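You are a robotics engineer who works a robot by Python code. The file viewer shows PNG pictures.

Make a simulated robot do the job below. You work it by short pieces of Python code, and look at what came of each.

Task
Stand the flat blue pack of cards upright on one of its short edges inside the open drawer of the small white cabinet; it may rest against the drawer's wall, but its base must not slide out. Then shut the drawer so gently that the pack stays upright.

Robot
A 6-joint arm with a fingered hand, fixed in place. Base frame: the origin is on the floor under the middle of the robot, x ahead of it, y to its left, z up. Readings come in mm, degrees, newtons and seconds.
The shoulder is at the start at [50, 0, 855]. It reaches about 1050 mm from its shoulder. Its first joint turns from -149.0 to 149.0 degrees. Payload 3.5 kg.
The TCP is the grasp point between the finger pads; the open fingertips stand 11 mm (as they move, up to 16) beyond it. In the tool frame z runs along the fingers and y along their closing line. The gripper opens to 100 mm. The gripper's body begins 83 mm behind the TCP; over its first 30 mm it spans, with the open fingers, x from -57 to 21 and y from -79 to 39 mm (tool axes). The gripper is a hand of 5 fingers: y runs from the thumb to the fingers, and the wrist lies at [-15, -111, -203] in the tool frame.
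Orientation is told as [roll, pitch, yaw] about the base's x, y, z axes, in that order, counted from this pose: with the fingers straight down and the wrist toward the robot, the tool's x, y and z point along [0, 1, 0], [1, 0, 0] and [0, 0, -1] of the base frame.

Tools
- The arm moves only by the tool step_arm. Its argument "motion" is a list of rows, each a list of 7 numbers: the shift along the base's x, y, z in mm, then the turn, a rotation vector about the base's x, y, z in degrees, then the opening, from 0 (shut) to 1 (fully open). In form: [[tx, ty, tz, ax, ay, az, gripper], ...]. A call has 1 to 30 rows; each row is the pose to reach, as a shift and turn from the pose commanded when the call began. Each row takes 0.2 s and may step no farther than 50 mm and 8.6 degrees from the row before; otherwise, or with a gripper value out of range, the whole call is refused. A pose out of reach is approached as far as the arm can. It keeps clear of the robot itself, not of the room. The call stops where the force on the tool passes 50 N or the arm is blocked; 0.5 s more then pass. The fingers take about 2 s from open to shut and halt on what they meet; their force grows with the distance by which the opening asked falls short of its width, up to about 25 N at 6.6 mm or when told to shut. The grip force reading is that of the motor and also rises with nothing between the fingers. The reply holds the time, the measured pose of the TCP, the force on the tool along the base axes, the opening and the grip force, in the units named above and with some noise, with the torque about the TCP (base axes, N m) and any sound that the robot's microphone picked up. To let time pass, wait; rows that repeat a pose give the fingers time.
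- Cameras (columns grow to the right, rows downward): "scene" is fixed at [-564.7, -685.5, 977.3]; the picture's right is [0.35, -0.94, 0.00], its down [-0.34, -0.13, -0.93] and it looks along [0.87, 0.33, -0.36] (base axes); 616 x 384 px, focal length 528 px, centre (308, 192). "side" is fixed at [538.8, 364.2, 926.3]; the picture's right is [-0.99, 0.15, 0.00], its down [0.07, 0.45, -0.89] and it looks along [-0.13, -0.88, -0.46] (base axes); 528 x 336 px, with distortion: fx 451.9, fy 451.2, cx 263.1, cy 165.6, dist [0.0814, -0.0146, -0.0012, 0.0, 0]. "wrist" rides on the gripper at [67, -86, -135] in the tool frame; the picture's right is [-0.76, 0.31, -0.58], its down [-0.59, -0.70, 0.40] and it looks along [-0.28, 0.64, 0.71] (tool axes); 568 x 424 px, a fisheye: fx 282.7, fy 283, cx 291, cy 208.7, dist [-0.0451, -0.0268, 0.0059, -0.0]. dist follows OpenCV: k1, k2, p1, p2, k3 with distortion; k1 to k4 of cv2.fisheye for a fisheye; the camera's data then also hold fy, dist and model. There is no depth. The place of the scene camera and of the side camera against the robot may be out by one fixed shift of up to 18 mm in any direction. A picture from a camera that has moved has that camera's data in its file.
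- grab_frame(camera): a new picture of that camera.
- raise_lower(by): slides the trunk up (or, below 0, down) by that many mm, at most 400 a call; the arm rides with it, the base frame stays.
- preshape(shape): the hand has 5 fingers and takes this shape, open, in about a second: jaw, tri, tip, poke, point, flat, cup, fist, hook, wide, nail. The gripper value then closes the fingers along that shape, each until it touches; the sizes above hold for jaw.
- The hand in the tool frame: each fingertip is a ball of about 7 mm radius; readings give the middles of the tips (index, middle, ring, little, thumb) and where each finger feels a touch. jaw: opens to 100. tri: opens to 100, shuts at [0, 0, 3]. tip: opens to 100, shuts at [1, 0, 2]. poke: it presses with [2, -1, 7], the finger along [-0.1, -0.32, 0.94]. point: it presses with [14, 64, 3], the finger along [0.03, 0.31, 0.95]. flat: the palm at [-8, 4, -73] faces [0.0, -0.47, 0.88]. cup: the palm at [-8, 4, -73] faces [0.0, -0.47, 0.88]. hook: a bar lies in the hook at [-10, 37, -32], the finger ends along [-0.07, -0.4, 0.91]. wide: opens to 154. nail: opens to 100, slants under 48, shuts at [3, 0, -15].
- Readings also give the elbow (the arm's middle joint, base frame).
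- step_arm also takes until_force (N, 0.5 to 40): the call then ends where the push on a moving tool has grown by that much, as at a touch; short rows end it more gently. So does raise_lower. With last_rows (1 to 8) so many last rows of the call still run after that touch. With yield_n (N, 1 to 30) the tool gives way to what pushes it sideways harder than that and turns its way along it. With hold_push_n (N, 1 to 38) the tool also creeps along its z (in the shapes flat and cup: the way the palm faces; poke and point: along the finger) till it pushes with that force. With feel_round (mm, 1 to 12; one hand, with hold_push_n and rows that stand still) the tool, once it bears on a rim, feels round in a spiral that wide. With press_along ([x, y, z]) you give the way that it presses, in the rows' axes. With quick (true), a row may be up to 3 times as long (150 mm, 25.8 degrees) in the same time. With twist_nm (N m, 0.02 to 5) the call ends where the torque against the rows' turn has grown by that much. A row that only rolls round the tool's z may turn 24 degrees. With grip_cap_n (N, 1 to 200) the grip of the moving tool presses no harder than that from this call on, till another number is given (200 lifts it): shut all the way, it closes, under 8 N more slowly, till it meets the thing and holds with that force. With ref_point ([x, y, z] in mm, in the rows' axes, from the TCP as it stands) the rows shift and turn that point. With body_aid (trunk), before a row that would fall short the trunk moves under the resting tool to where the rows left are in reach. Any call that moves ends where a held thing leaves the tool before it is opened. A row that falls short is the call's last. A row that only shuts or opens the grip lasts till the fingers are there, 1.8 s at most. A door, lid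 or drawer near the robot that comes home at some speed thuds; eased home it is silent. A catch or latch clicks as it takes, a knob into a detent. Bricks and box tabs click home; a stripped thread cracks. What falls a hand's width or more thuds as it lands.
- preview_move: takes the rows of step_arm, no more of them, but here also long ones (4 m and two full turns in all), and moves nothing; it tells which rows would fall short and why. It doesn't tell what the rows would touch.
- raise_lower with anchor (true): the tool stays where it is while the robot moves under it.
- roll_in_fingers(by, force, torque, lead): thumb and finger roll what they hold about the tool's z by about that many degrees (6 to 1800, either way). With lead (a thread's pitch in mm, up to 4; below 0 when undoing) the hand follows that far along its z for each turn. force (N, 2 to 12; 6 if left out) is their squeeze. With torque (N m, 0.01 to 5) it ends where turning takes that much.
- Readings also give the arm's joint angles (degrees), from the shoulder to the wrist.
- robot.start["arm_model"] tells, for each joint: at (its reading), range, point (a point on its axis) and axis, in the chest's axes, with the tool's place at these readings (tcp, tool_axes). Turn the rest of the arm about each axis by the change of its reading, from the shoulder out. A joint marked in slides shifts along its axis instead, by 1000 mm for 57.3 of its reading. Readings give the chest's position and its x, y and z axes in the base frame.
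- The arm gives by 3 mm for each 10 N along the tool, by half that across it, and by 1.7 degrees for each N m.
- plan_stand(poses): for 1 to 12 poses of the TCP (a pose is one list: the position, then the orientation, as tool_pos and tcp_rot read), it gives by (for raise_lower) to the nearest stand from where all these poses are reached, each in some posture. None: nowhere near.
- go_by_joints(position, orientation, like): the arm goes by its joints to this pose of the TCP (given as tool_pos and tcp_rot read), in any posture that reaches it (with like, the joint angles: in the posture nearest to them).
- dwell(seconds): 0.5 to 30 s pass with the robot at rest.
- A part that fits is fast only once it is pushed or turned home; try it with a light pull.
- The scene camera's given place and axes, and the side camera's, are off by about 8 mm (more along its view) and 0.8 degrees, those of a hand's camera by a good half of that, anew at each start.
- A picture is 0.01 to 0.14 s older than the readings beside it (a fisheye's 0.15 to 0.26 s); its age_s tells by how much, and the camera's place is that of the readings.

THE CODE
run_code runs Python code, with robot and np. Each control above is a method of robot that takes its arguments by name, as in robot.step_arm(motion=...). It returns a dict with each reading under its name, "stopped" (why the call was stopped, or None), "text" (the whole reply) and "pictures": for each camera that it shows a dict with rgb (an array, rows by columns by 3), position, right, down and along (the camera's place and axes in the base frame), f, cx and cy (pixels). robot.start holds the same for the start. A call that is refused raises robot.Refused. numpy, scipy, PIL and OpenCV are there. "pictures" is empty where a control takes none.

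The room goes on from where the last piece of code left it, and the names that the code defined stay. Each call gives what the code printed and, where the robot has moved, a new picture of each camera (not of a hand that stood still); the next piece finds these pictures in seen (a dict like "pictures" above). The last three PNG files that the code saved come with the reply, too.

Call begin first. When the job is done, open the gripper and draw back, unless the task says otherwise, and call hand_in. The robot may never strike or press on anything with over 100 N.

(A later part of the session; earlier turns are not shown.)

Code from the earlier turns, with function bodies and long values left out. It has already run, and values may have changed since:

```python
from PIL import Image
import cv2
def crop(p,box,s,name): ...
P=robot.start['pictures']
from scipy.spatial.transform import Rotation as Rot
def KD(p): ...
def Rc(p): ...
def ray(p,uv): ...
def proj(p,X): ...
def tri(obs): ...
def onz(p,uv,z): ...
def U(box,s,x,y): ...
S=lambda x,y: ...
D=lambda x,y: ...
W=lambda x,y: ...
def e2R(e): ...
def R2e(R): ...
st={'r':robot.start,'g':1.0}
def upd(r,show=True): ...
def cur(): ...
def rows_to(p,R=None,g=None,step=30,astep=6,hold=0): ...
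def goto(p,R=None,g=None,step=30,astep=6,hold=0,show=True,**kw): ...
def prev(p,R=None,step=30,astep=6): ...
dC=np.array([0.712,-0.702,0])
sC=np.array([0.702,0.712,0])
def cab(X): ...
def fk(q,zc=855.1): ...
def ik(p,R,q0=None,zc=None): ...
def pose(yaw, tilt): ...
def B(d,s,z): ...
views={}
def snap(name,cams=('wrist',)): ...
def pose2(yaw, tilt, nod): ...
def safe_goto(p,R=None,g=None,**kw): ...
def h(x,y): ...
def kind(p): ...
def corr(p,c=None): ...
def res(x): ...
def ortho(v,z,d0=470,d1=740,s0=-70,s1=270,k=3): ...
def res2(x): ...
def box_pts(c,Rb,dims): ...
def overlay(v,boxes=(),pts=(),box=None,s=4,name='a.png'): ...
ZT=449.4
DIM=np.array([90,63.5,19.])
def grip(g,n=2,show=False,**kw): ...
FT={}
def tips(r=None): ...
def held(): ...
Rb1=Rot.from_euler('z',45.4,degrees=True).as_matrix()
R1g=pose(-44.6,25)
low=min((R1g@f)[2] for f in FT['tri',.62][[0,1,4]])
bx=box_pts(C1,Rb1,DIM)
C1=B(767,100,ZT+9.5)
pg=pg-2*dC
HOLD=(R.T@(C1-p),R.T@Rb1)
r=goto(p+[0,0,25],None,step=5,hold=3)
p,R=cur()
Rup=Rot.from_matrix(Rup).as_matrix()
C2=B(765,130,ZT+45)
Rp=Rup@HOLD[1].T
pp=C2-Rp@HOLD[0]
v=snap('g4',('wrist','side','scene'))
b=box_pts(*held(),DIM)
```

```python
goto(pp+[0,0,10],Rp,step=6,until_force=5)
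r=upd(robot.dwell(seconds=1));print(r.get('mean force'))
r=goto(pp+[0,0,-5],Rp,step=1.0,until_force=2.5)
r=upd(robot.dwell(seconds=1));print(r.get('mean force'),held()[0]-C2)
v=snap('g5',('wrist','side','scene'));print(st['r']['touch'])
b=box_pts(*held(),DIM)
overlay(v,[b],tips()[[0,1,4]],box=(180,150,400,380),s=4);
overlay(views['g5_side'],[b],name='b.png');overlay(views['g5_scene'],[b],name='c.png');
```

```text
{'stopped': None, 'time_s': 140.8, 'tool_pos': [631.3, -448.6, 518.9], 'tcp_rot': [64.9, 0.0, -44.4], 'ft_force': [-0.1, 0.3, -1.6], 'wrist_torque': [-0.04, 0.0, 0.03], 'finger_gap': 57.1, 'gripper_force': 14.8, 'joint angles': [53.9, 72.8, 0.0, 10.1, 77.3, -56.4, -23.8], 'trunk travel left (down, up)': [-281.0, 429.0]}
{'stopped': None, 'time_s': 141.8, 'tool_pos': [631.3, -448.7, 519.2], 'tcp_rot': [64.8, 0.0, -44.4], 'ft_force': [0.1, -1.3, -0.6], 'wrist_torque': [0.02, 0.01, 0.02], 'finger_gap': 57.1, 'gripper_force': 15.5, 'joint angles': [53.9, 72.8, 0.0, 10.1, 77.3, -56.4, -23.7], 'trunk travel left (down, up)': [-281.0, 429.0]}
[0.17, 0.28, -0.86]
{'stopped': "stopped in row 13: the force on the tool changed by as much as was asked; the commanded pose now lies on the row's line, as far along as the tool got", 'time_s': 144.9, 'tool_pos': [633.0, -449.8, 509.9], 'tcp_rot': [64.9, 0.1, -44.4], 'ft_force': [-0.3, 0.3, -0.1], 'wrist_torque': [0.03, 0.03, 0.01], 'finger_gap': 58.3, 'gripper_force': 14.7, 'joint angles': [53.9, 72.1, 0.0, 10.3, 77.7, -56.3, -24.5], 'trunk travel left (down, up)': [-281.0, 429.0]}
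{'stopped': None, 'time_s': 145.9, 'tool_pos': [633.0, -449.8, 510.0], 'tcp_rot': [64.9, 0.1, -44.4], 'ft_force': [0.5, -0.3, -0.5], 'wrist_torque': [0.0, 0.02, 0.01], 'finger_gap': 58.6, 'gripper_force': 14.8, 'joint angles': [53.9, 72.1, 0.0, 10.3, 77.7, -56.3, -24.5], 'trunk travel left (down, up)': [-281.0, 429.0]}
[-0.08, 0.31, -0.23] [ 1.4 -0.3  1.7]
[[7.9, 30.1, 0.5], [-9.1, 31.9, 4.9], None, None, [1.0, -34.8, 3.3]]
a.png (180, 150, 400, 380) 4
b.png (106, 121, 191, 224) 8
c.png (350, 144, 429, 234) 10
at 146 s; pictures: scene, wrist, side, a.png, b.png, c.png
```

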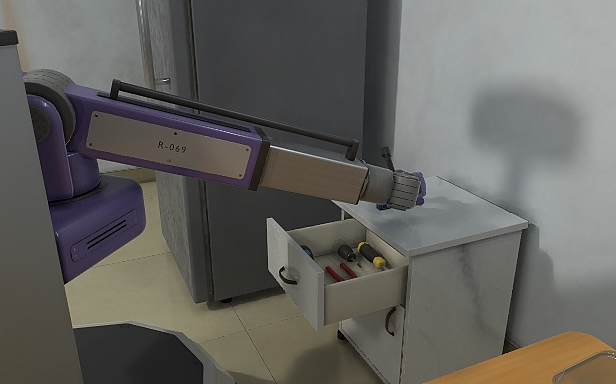

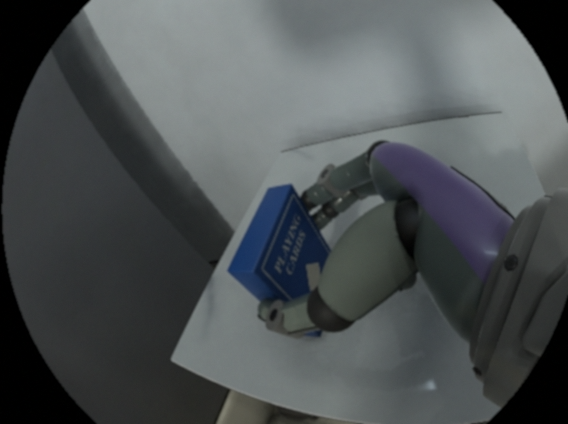

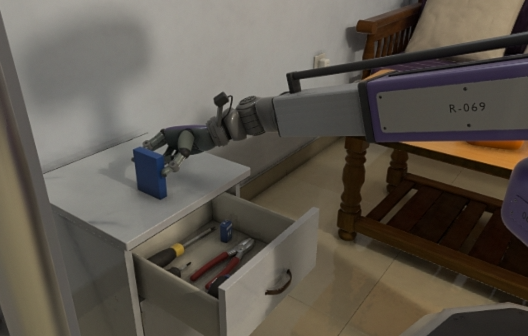

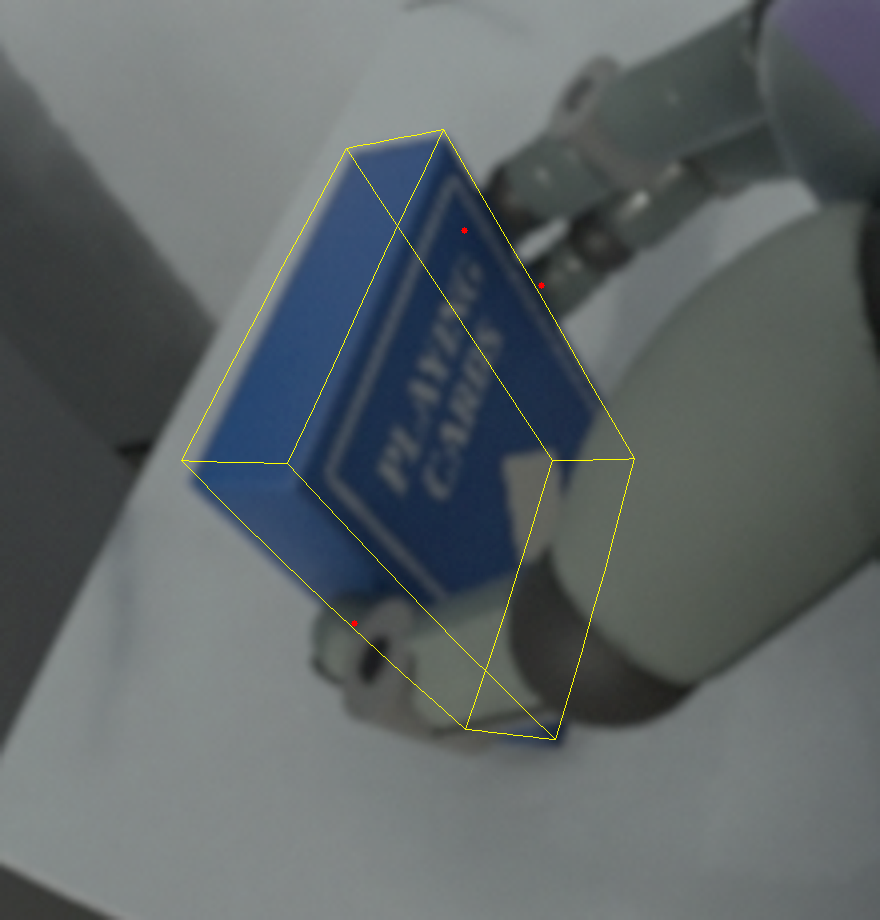

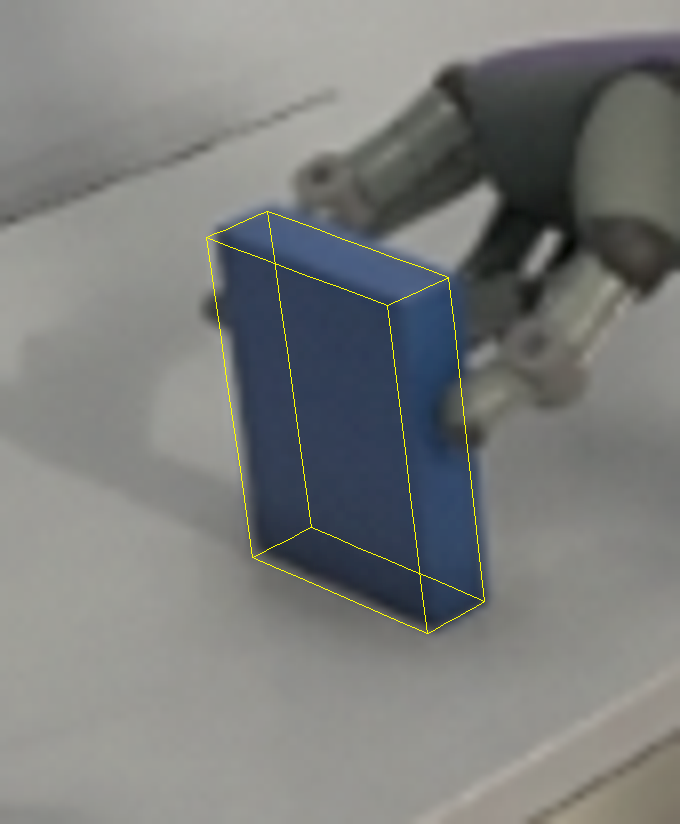

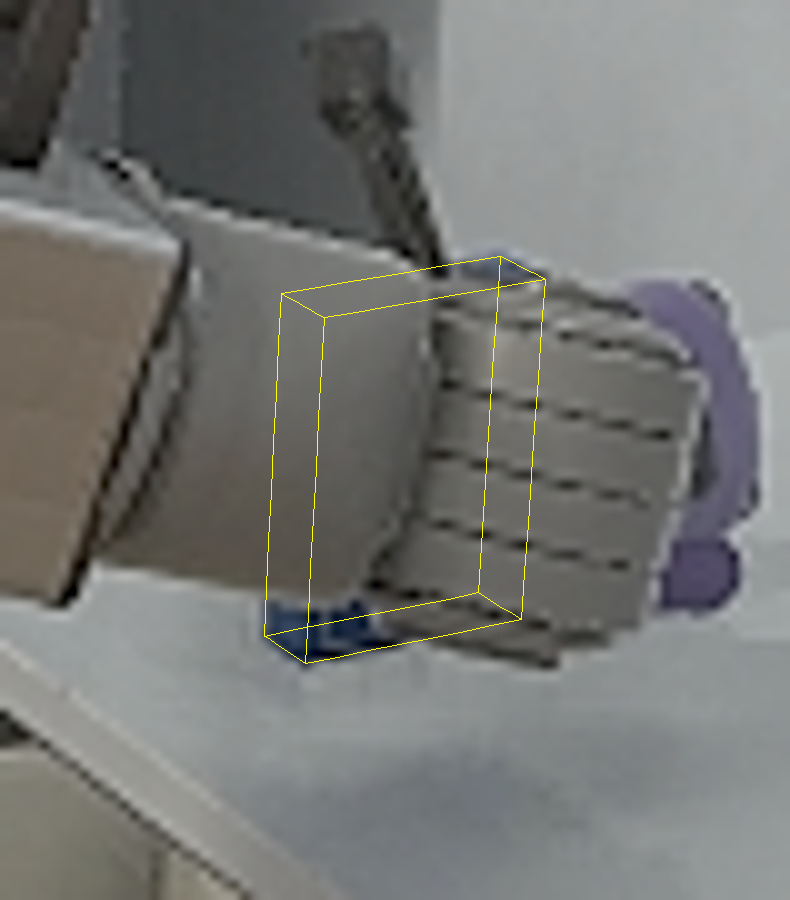

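```python
def rel(dp,n=1,g=None,hold=0,show=True,rv=(0,0,0),**kw):
    if g is None: g=st['g']
    st['g']=g
    rows=[[float(v) for v in list(np.array(dp)*i/n)+list(np.array(rv)*i/n)+[g]] for i in range(1,n+1)]
    return upd(robot.step_arm(motion=rows+[rows[-1]]*hold,**kw),show)
r=rel([0,0,-0.7],1,hold=4);print(r.get('mean force'))
r=grip(0.66,3,True);print(r.get('touch'),r['fingertips'])
r=grip(0.9,3,True);print(r.get('touch'))
v=snap('g6',('wrist','side'))
rel(-50*sC+[0,0,20],8)
v=snap('g7',('wrist','side','scene'))
b=box_pts(C2,Rup,DIM)
overlay(v,[b],name='a.png');
overlay(views['g7_side'],[b],name='b.png');
```

```text
{'stopped': None, 'time_s': 147.4, 'tool_pos': [633.7, -449.6, 510.0], 'tcp_rot': [64.9, 0.1, -44.4], 'ft_force': [0.3, -0.6, 2.0], 'wrist_torque': [0.06, 0.07, -0.03], 'finger_gap': 56.9, 'gripper_force': 15.6, 'joint angles': [53.9, 72.1, 0.0, 10.3, 77.6, -56.2, -24.4], 'trunk travel left (down, up)': [-281.0, 429.0]}
[0.24, -0.44, 2.21]
{'stopped': None, 'time_s': 149.2, 'tool_pos': [634.0, -449.7, 509.5], 'tcp_rot': [64.8, 0.1, -44.9], 'ft_force': [-0.1, 0.1, -0.2], 'wrist_torque': [0.0, -0.02, 0.0], 'finger_gap': 66.1, 'gripper_force': 0.1, 'joint angles': [53.8, 72.0, 0.0, 10.2, 77.8, -55.7, -24.4], 'trunk travel left (down, up)': [-281.0, 429.0]}
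None [[9.1, 40.0, 4.3], [-8.2, 40.0, 4.7], [-24.5, -16.9, -41.1], [-33.0, -15.8, -49.7], [-0.4, -40.6, 3.3]]
{'stopped': None, 'time_s': 150.6, 'tool_pos': [634.1, -449.8, 509.5], 'tcp_rot': [64.8, 0.1, -44.9], 'ft_force': [-0.6, -0.8, 0.0], 'wrist_torque': [-0.01, 0.0, -0.04], 'finger_gap': 92.6, 'gripper_force': 0.1, 'joint angles': [53.8, 72.0, 0.0, 10.2, 77.8, -55.7, -24.4], 'trunk travel left (down, up)': [-281.0, 429.0]}
None
{'stopped': None, 'time_s': 153.2, 'tool_pos': [596.5, -485.0, 529.2], 'tcp_rot': [64.8, 0.1, -44.9], 'ft_force': [-0.4, -0.2, -0.6], 'wrist_torque': [-0.01, 0.0, -0.01], 'finger_gap': 92.6, 'gripper_force': 0.0, 'joint angles': [58.4, 73.9, 0.0, 10.4, 76.0, -60.3, -23.5], 'trunk travel left (down, up)': [-281.0, 429.0]}
a.png (169, 188, 322, 361) 5
b.png (107, 122, 191, 225) 8
at 154 s; pictures: scene, wrist, side, a.png, b.png
```

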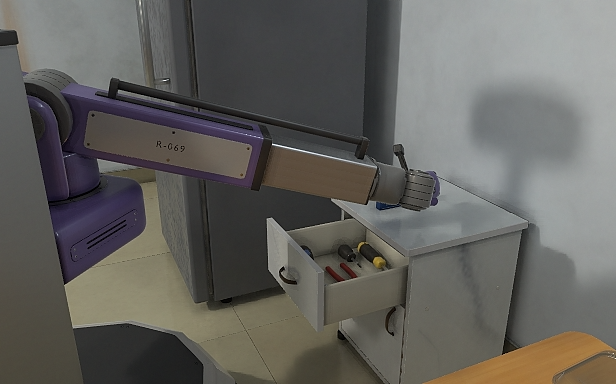

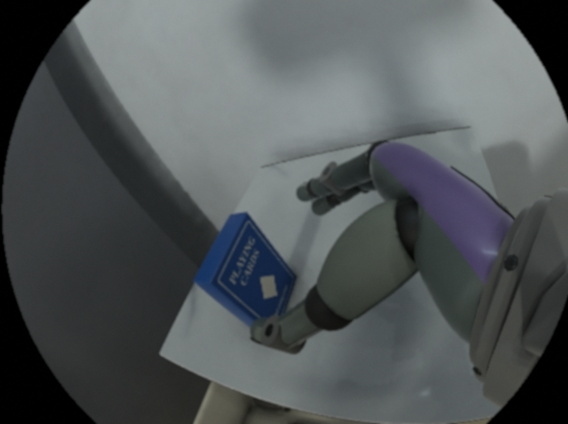

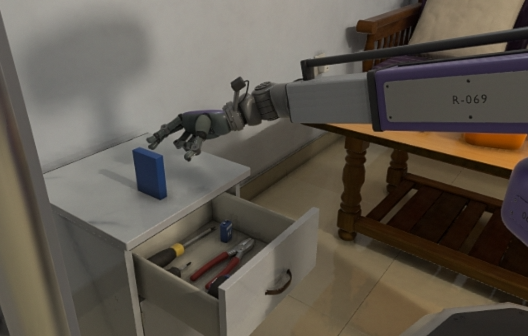

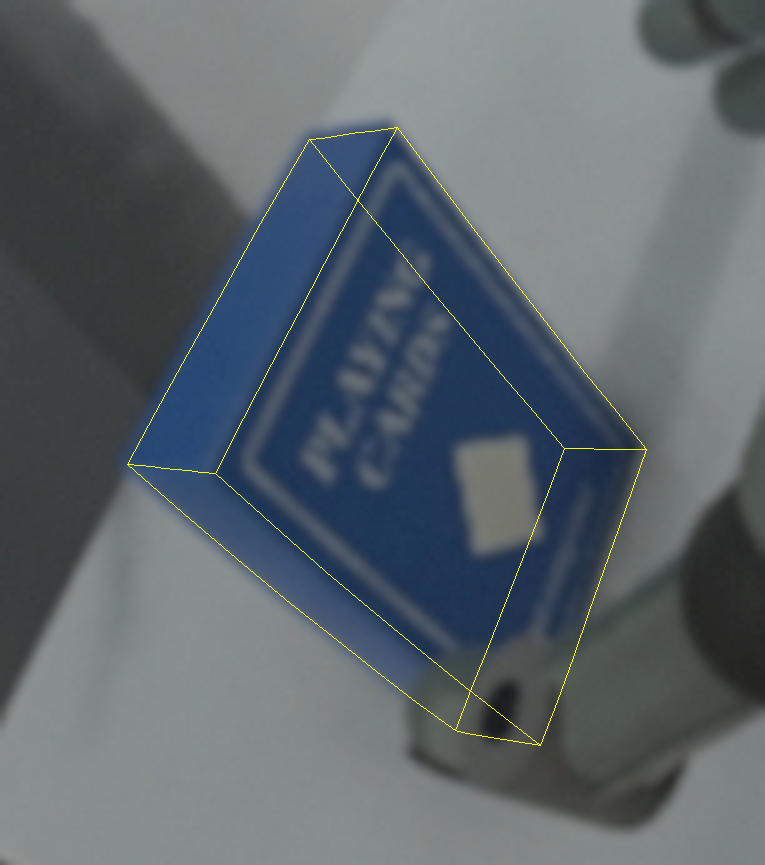

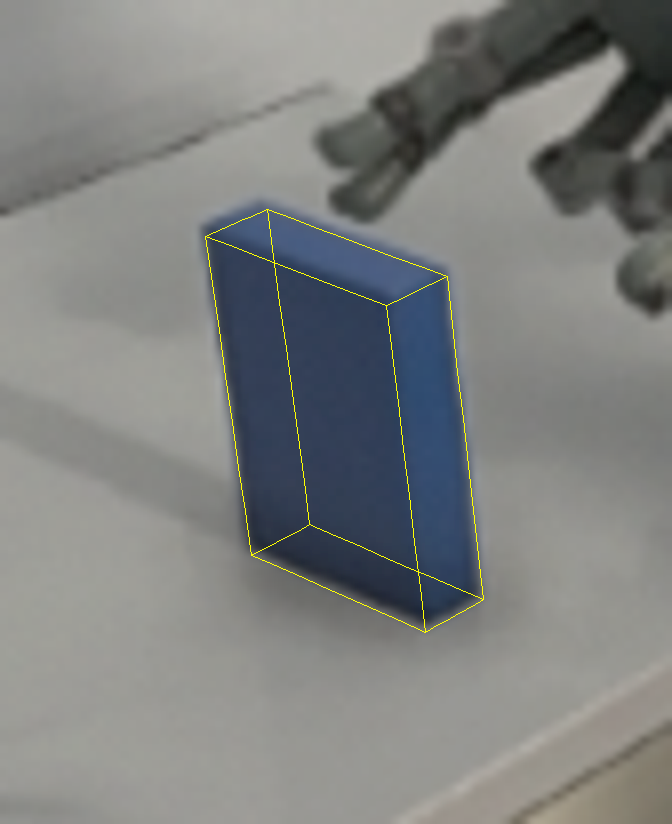

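```python
p,R=cur()
safe_goto(p+[0,0,90]-10*sC,None,step=15)
safe_goto(B(765,100,630),pose(-70,0),step=15,astep=4)
Rv=pose(-134.6,0)
safe_goto(B(765,130,600),Rv,step=15,astep=4)
v=snap('g8',('wrist','side','scene'))
DIM=np.array([91,64,19.]);C2=B(766,130,ZT+45.5)
b=box_pts(C2,Rup,DIM)
overlay(v,[b],name='a.png');
overlay(views['g8_scene'],[b],name='b.png');
def seg(a,b): return np.array([a]*4+[b]*4)
def drawer_model(zw=400,zf=300,sl=226,sr=-35,df=503):
    return [np.array([B(d,s,z) for d in(df,740) for s in(sr,sl) for z in(zf,zw)])]
ims=[overlay(views[k],drawer_model(),box=bx_,s=s_,name=None) for k,bx_,s_ in[('v4_wrist',(100,120,350,420),3),('v2_wrist',(30,70,330,370),3)]]
Image.fromarray(np.hstack(ims)).save('c.png')
```

```text
{'stopped': None, 'time_s': 155.5, 'tool_pos': [590.2, -492.0, 616.5], 'tcp_rot': [64.8, 0.1, -44.9], 'ft_force': [-0.4, -0.3, 0.2], 'wrist_torque': [-0.03, -0.01, -0.01], 'finger_gap': 92.6, 'gripper_force': 0.1, 'joint angles': [59.2, 81.5, 0.0, 9.4, 71.9, -63.2, -15.3], 'trunk travel left (down, up)': [-281.0, 429.0]}
{'stopped': None, 'time_s': 160.2, 'tool_pos': [614.4, -466.0, 632.1], 'tcp_rot': [0.0, 0.0, -69.7], 'ft_force': [0.1, 0.5, -0.6], 'wrist_torque': [-0.03, -0.01, 0.0], 'finger_gap': 92.6, 'gripper_force': 0.1, 'joint angles': [35.7, 94.6, 0.0, 8.7, -22.0, -64.2, 38.2], 'trunk travel left (down, up)': [-281.0, 429.0]}
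{'stopped': None, 'time_s': 164.1, 'tool_pos': [637.1, -444.3, 601.2], 'tcp_rot': [0.1, 0.0, -134.7], 'ft_force': [0.3, 1.0, 0.0], 'wrist_torque': [-0.01, 0.01, 0.02], 'finger_gap': 92.6, 'gripper_force': 0.0, 'joint angles': [28.5, 91.4, 0.0, 15.1, -36.1, -100.7, 102.2], 'trunk travel left (down, up)': [-281.0, 429.0]}
a.png (158, 218, 309, 338) 5
b.png (350, 144, 429, 235) 9
at 165 s; pictures: scene, wrist, side, a.png, b.png, c.png
```

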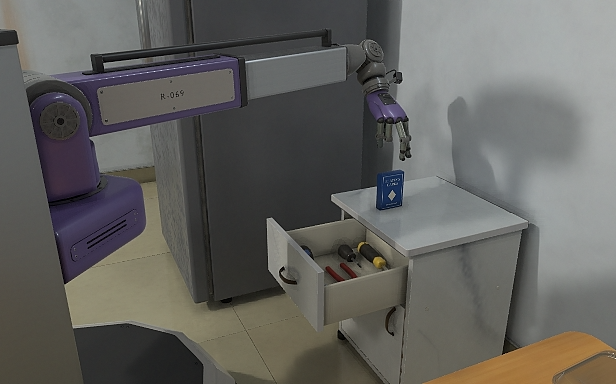

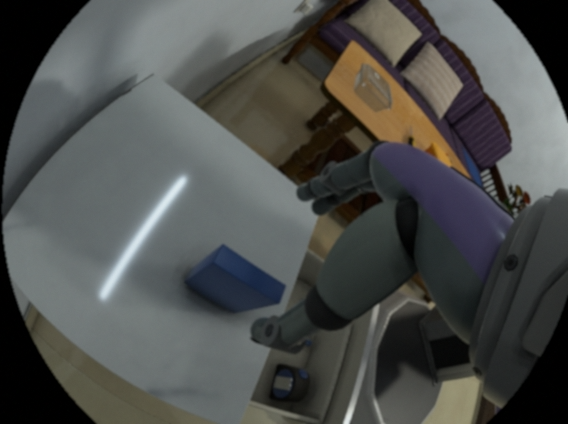

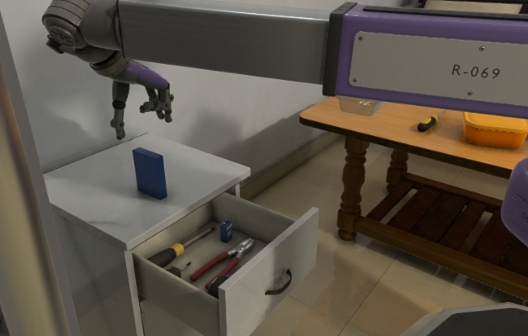

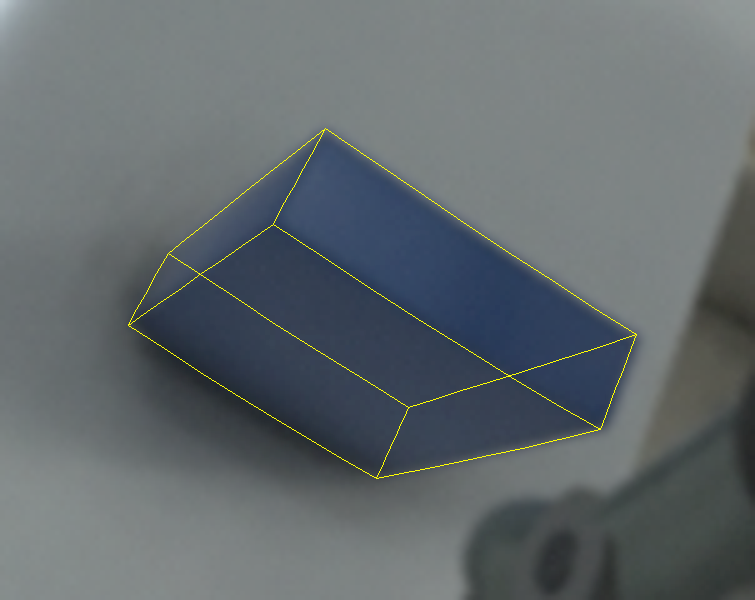

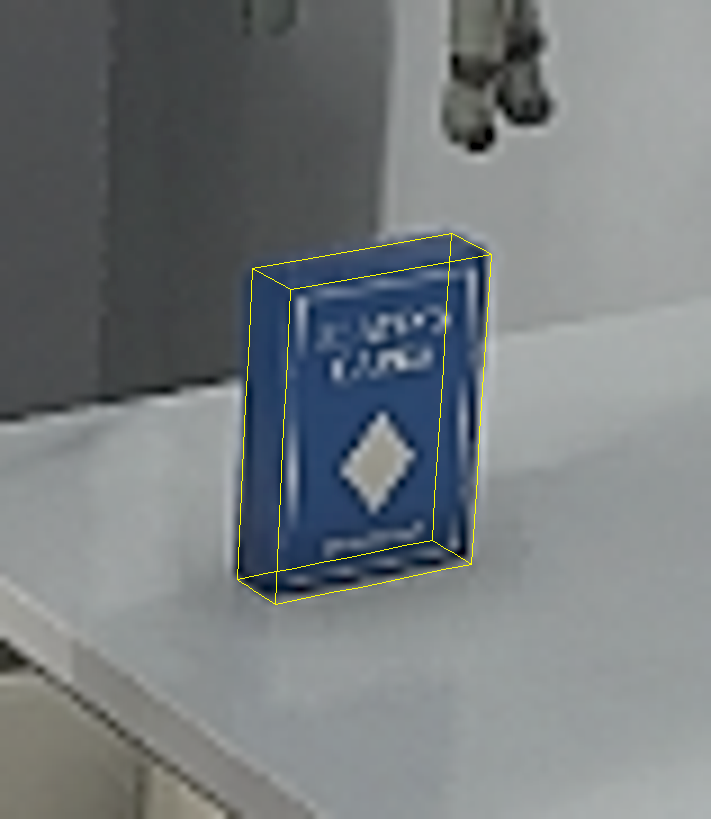

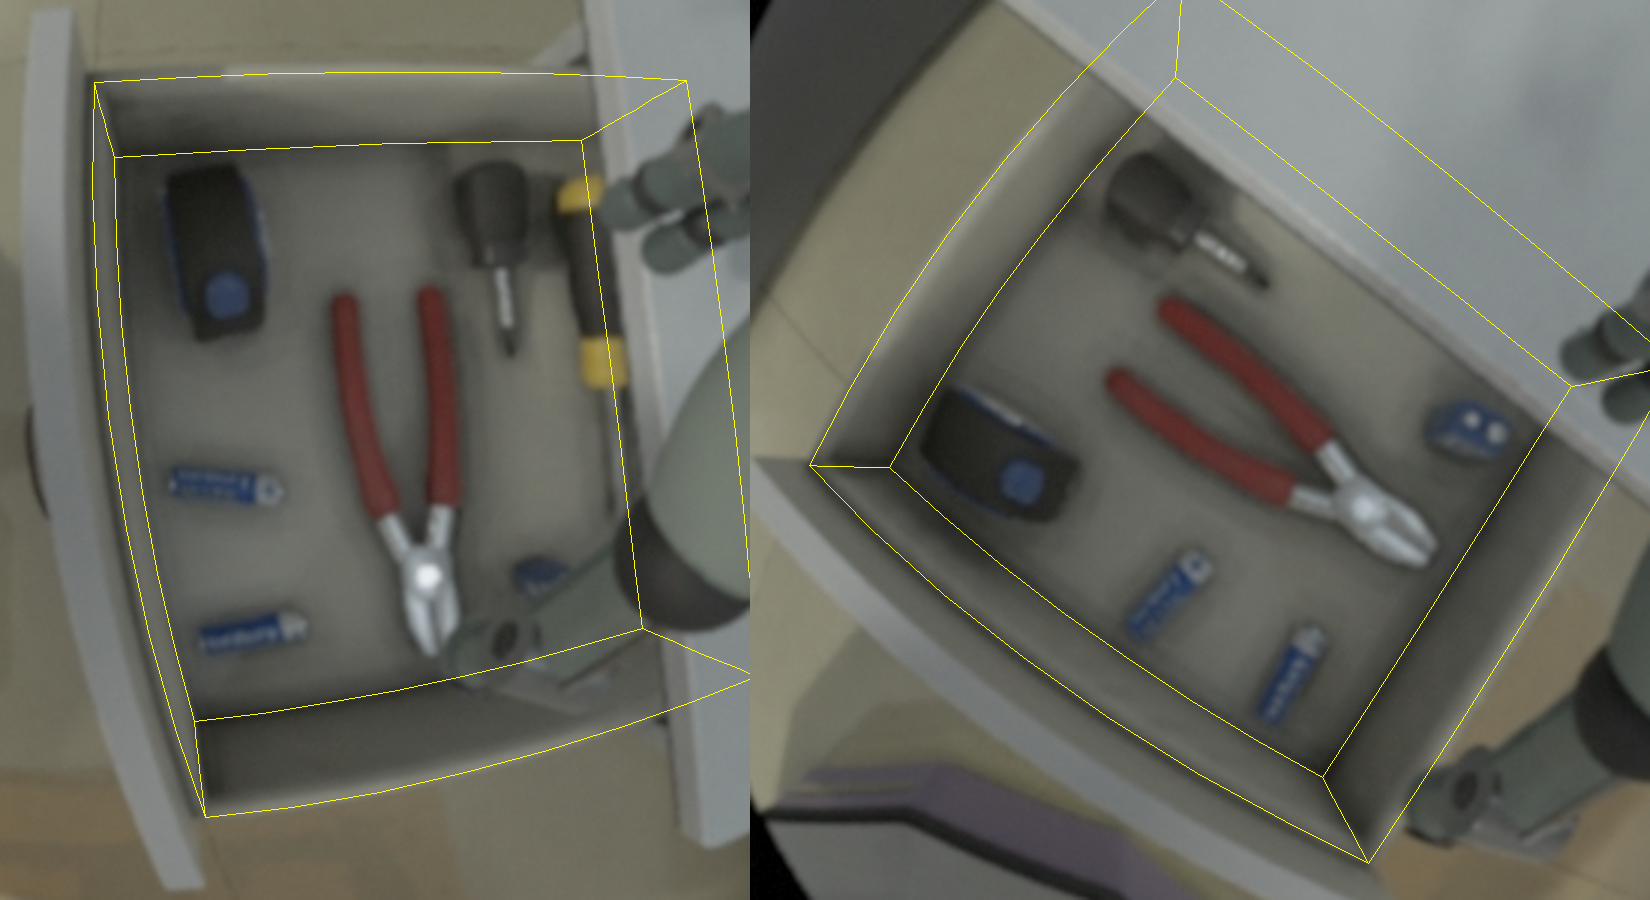

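```python
safe_goto(B(720,130,610),pose(-79,0),0.32,step=15,astep=5,hold=4)
v=snap('h0',('scene','side'))
t,Rt=cur()
def profile(vs,t,Rt,k=5):
    yy,zz=np.meshgrid(np.arange(-100,80,1/k),np.arange(-130,30,1/k))
    X=t+yy.reshape(-1,1)*Rt[:,1]+zz.reshape(-1,1)*Rt[:,2]
    uv=proj(corr(vs),X).astype(np.float32).reshape(yy.shape+(2,))
    im=cv2.remap(vs['rgb'],uv[...,0],uv[...,1],cv2.INTER_CUBIC); im=(255*(im/255.)**.7).astype(np.uint8)
    for y in range(-100,80,10):
        cv2.putText(im,str(y),((y+100)*k-10,12),0,.35,(255,255,0))
        for z in range(-130,30,10): cv2.circle(im,((y+100)*k,(z+130)*k),1,(255,255,0),-1)
    for z in range(-130,30,10): cv2.putText(im,str(z),(0,(z+130)*k+4),0,.35,(255,255,0))
    return im
Image.fromarray(profile(v,t,Rt)).save('a.png');print(st['r']['fingertips'])
```

```text
{'stopped': None, 'time_s': 167.9, 'tool_pos': [603.0, -412.6, 609.4], 'tcp_rot': [0.1, 0.2, -79.0], 'ft_force': [-0.8, 0.2, -0.3], 'wrist_torque': [0.0, -0.03, 0.01], 'finger_gap': 32.6, 'gripper_force': 0.1, 'joint angles': [30.7, 92.6, 0.0, 6.9, -28.6, -68.6, 53.2], 'trunk travel left (down, up)': [-281.0, 429.0]}
[[8.4, 22.9, 4.1], [-9.2, 23.0, 3.2], [-23.8, -17.0, -40.9], [-33.1, -15.8, -48.1], [-0.2, -23.5, 3.7]]
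at 168 s; pictures: scene, wrist, side, a.png
```

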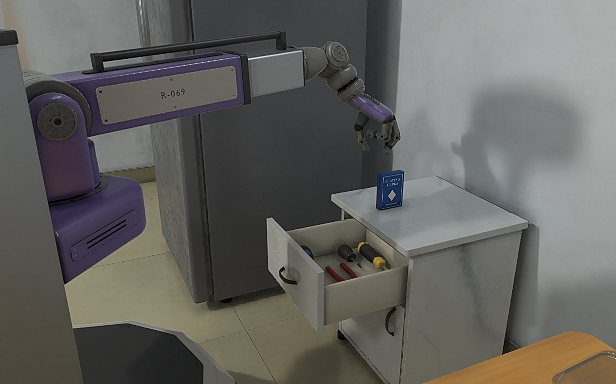

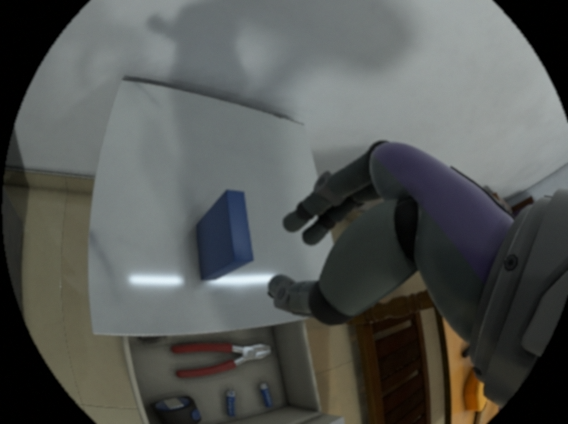

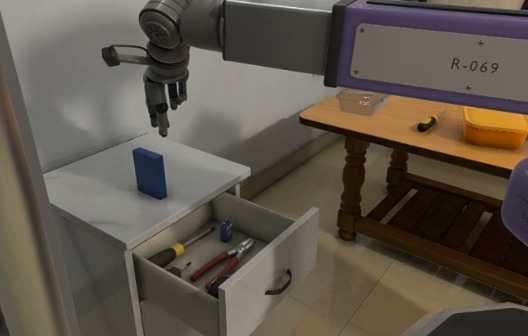

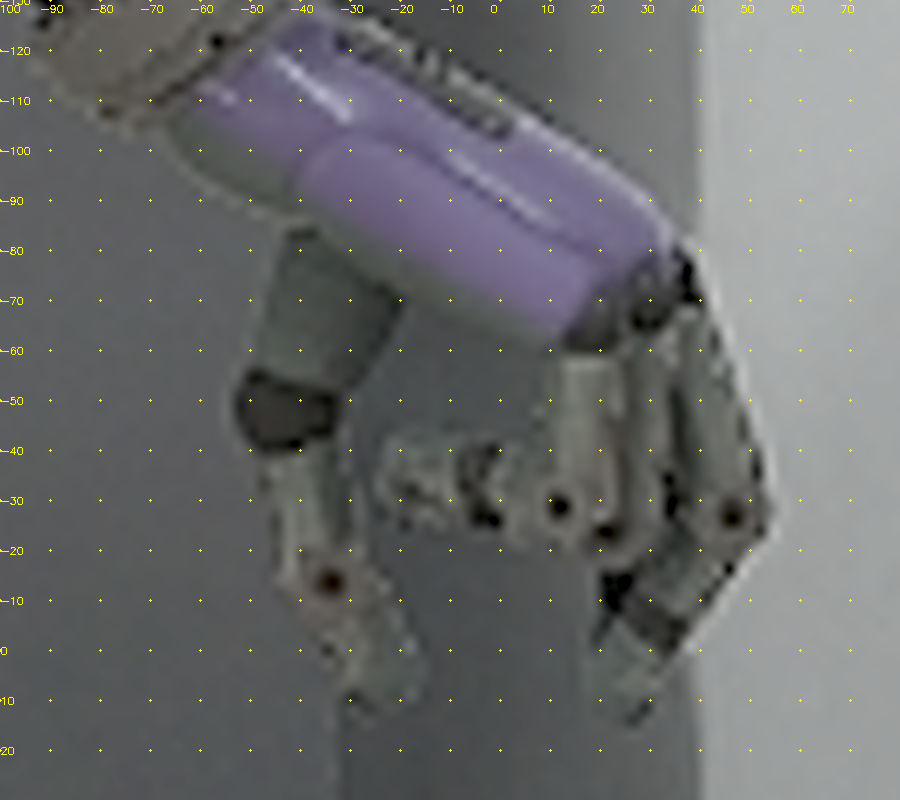

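```python
TG=B(552,113,300+45.5)
def mark(im,d0=470,s1=270,k=3):
    c=cab(TG);cv2.rectangle(im,(int((c[0]-32-d0)*k),int((s1-c[1]-9.5)*k)),(int((c[0]+32-d0)*k),int((s1-c[1]+9.5)*k)),(0,255,0),1);return im
Image.fromarray(np.hstack([mark(ortho(views[k],302)) for k in('v2_wrist','v4_wrist')])).save('c.png')
Rv=pose(45.4,0)
for q in [B(766,130,530),B(766,130,580),B(552,113,580),B(552,113,380)]: print(ik(q,Rv)[0])
safe_goto(B(730,130,610),pose(-20,0),step=15,astep=5)
safe_goto(B(766,130,590),Rv,0.5,step=15,astep=5,hold=3)
v=snap('h1',('wrist','scene','side'))
b=box_pts(C2,Rup,DIM)
overlay(v,[b],tips()[[0,1,4]],box=(160,150,380,380),s=4);
```

```text
[ 45.9  86.    0.   15.3  37.  -87.6 -93.4]
[ 45.9  89.8   0.   15.2  37.  -90.6 -91.1]
[ 48.2  89.8   0.    3.   37.  -92.  -93. ]
[  48.2   69.2    0.     5.1   38.3  -75.6 -105.6]
{'stopped': None, 'time_s': 171.2, 'tool_pos': [610.7, -420.9, 608.7], 'tcp_rot': [-0.5, -0.2, -19.6], 'ft_force': [-0.5, -0.6, -0.1], 'wrist_torque': [-0.04, 0.02, -0.02], 'finger_gap': 32.6, 'gripper_force': 0.0, 'joint angles': [41.2, 92.6, 0.0, 6.9, 14.7, -58.1, -25.7], 'trunk travel left (down, up)': [-281.0, 429.0]}
{'stopped': None, 'time_s': 174.7, 'tool_pos': [638.0, -446.3, 591.7], 'tcp_rot': [0.5, 0.0, 45.2], 'ft_force': [1.3, -1.3, 0.2], 'wrist_torque': [0.01, 0.04, -0.01], 'finger_gap': 51.0, 'gripper_force': 0.2, 'joint angles': [45.9, 90.7, 0.0, 15.3, 37.1, -91.5, -90.2], 'trunk travel left (down, up)': [-281.0, 429.0]}
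a.png (160, 150, 380, 380) 4
at 175 s; pictures: scene, wrist, side, c.png, a.png
```

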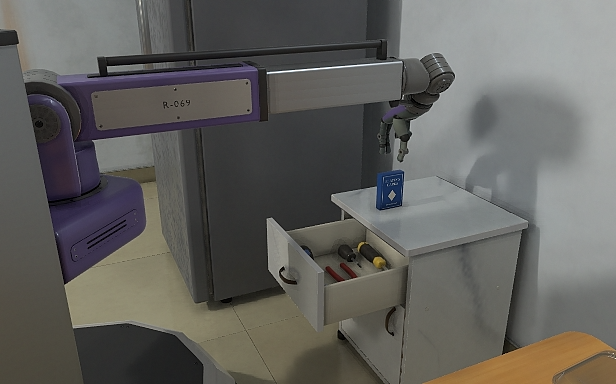

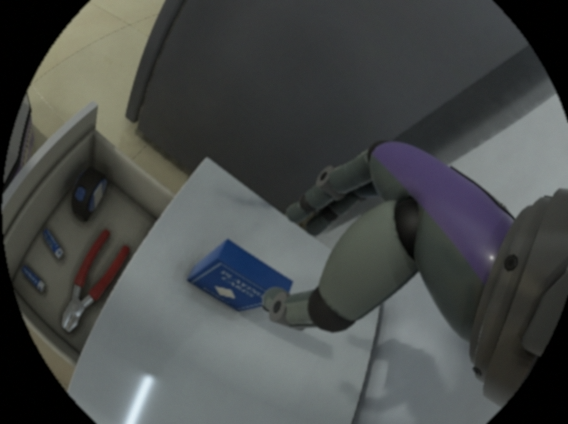

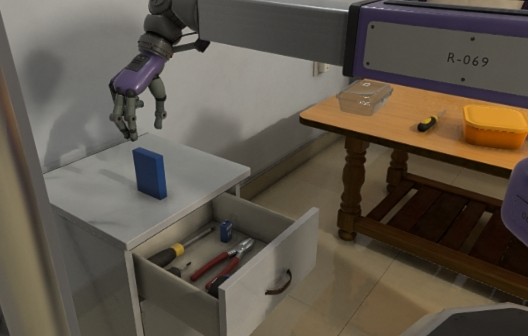

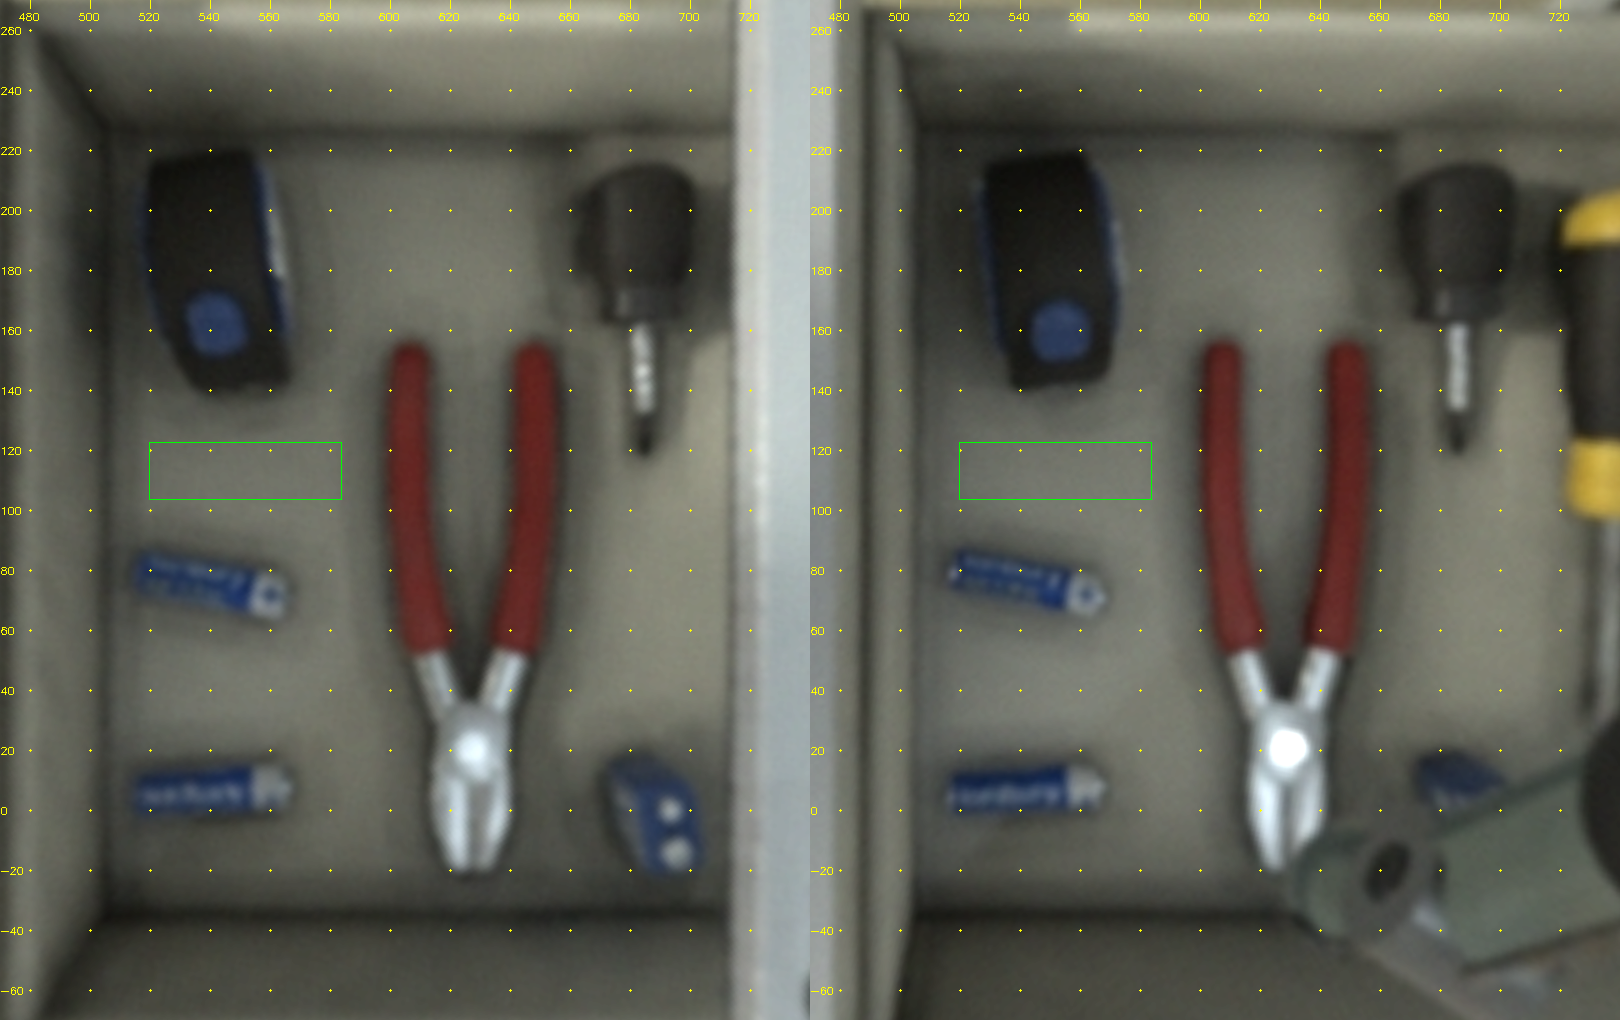

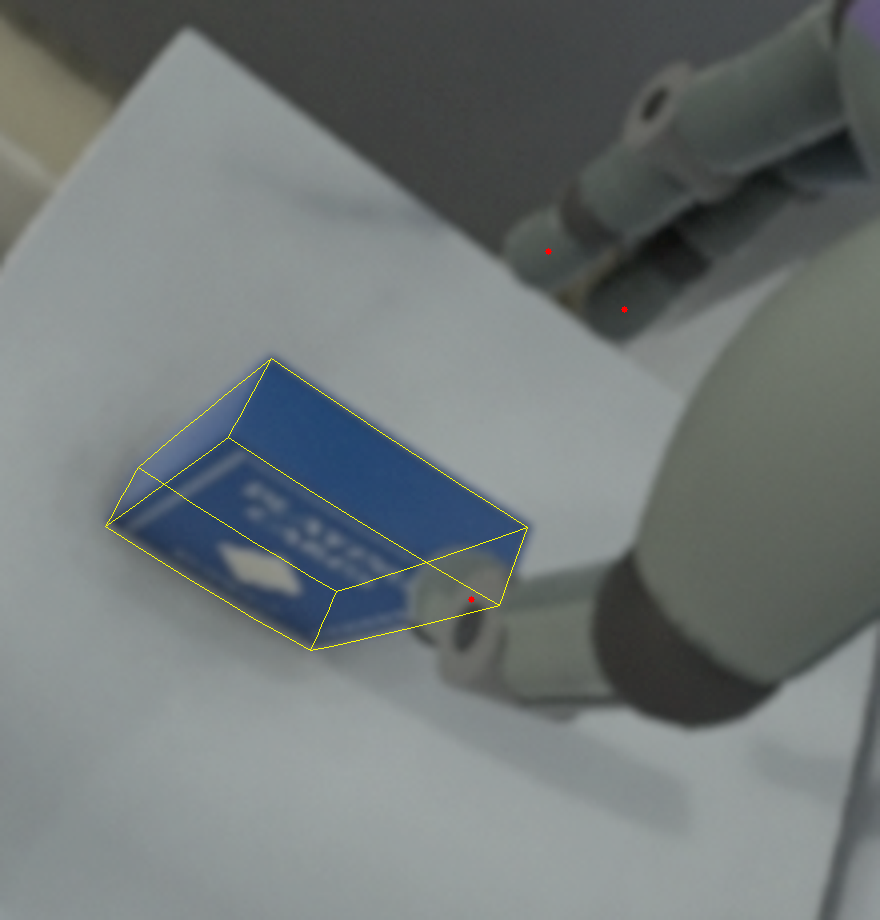

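```python
pg=B(766,130.5,ZT+91-11)
goto(B(766,130.5,560),Rv,0.42,step=6,hold=2)
goto(pg+[0,0,3],Rv,step=4,hold=2)
goto(pg,Rv,step=2,hold=3)
print(cab(cur()[0]),[cab(t) for t in tips()[[0,1,4]]])
r=grip(0.28,3);print([cab(t) for t in tips()[[0,1,4]]],r.get('touch'))
v=snap('h2',('wrist','scene','side'))
b=box_pts(C2,Rup,DIM)
overlay(v,[b],tips()[[0,1,4]],box=(160,150,380,380),s=4);overlay(views['h2_side'],[b],name='b.png');overlay(views['h2_scene'],[b],name='c.png');
```

```text
{'stopped': None, 'time_s': 176.9, 'tool_pos': [635.7, -443.6, 559.2], 'tcp_rot': [0.1, 0.0, 44.9], 'ft_force': [0.2, -0.5, -0.7], 'wrist_torque': [0.0, -0.01, -0.02], 'finger_gap': 43.4, 'gripper_force': 0.1, 'joint angles': [45.8, 88.3, 0.0, 15.1, 36.9, -89.1, -91.7], 'trunk travel left (down, up)': [-281.0, 429.0]}
{'stopped': None, 'time_s': 178.8, 'tool_pos': [635.6, -444.0, 531.9], 'tcp_rot': [-0.3, 0.3, 45.7], 'ft_force': [0.9, -0.2, 0.0], 'wrist_torque': [-0.03, -0.01, -0.01], 'finger_gap': 43.4, 'gripper_force': 0.0, 'joint angles': [45.8, 86.3, 0.0, 15.2, 36.7, -87.5, -93.5], 'trunk travel left (down, up)': [-281.0, 429.0]}
{'stopped': None, 'time_s': 179.9, 'tool_pos': [639.1, -445.7, 528.8], 'tcp_rot': [0.0, -0.3, 45.5], 'ft_force': [-0.2, 0.3, 0.0], 'wrist_torque': [0.04, -0.01, -0.02], 'finger_gap': 43.4, 'gripper_force': 0.0, 'joint angles': [45.9, 86.0, 0.0, 15.4, 37.4, -87.6, -93.6], 'trunk travel left (down, up)': [-281.0, 429.0]}
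[767.9 131.3 528.8] [array([759. , 160.4, 525.1]), array([776.7, 158.9, 526.4]), array([767.9, 102.5, 525. ])]
[array([759.4, 151.8, 524.9]), array([777.5, 152. , 526. ]), array([768. , 110.3, 526.4])] None
a.png (160, 150, 380, 380) 4
b.png (106, 122, 191, 225) 8
c.png (350, 144, 429, 235) 9
at 182 s; pictures: scene, wrist, side, a.png, b.png, c.png
```

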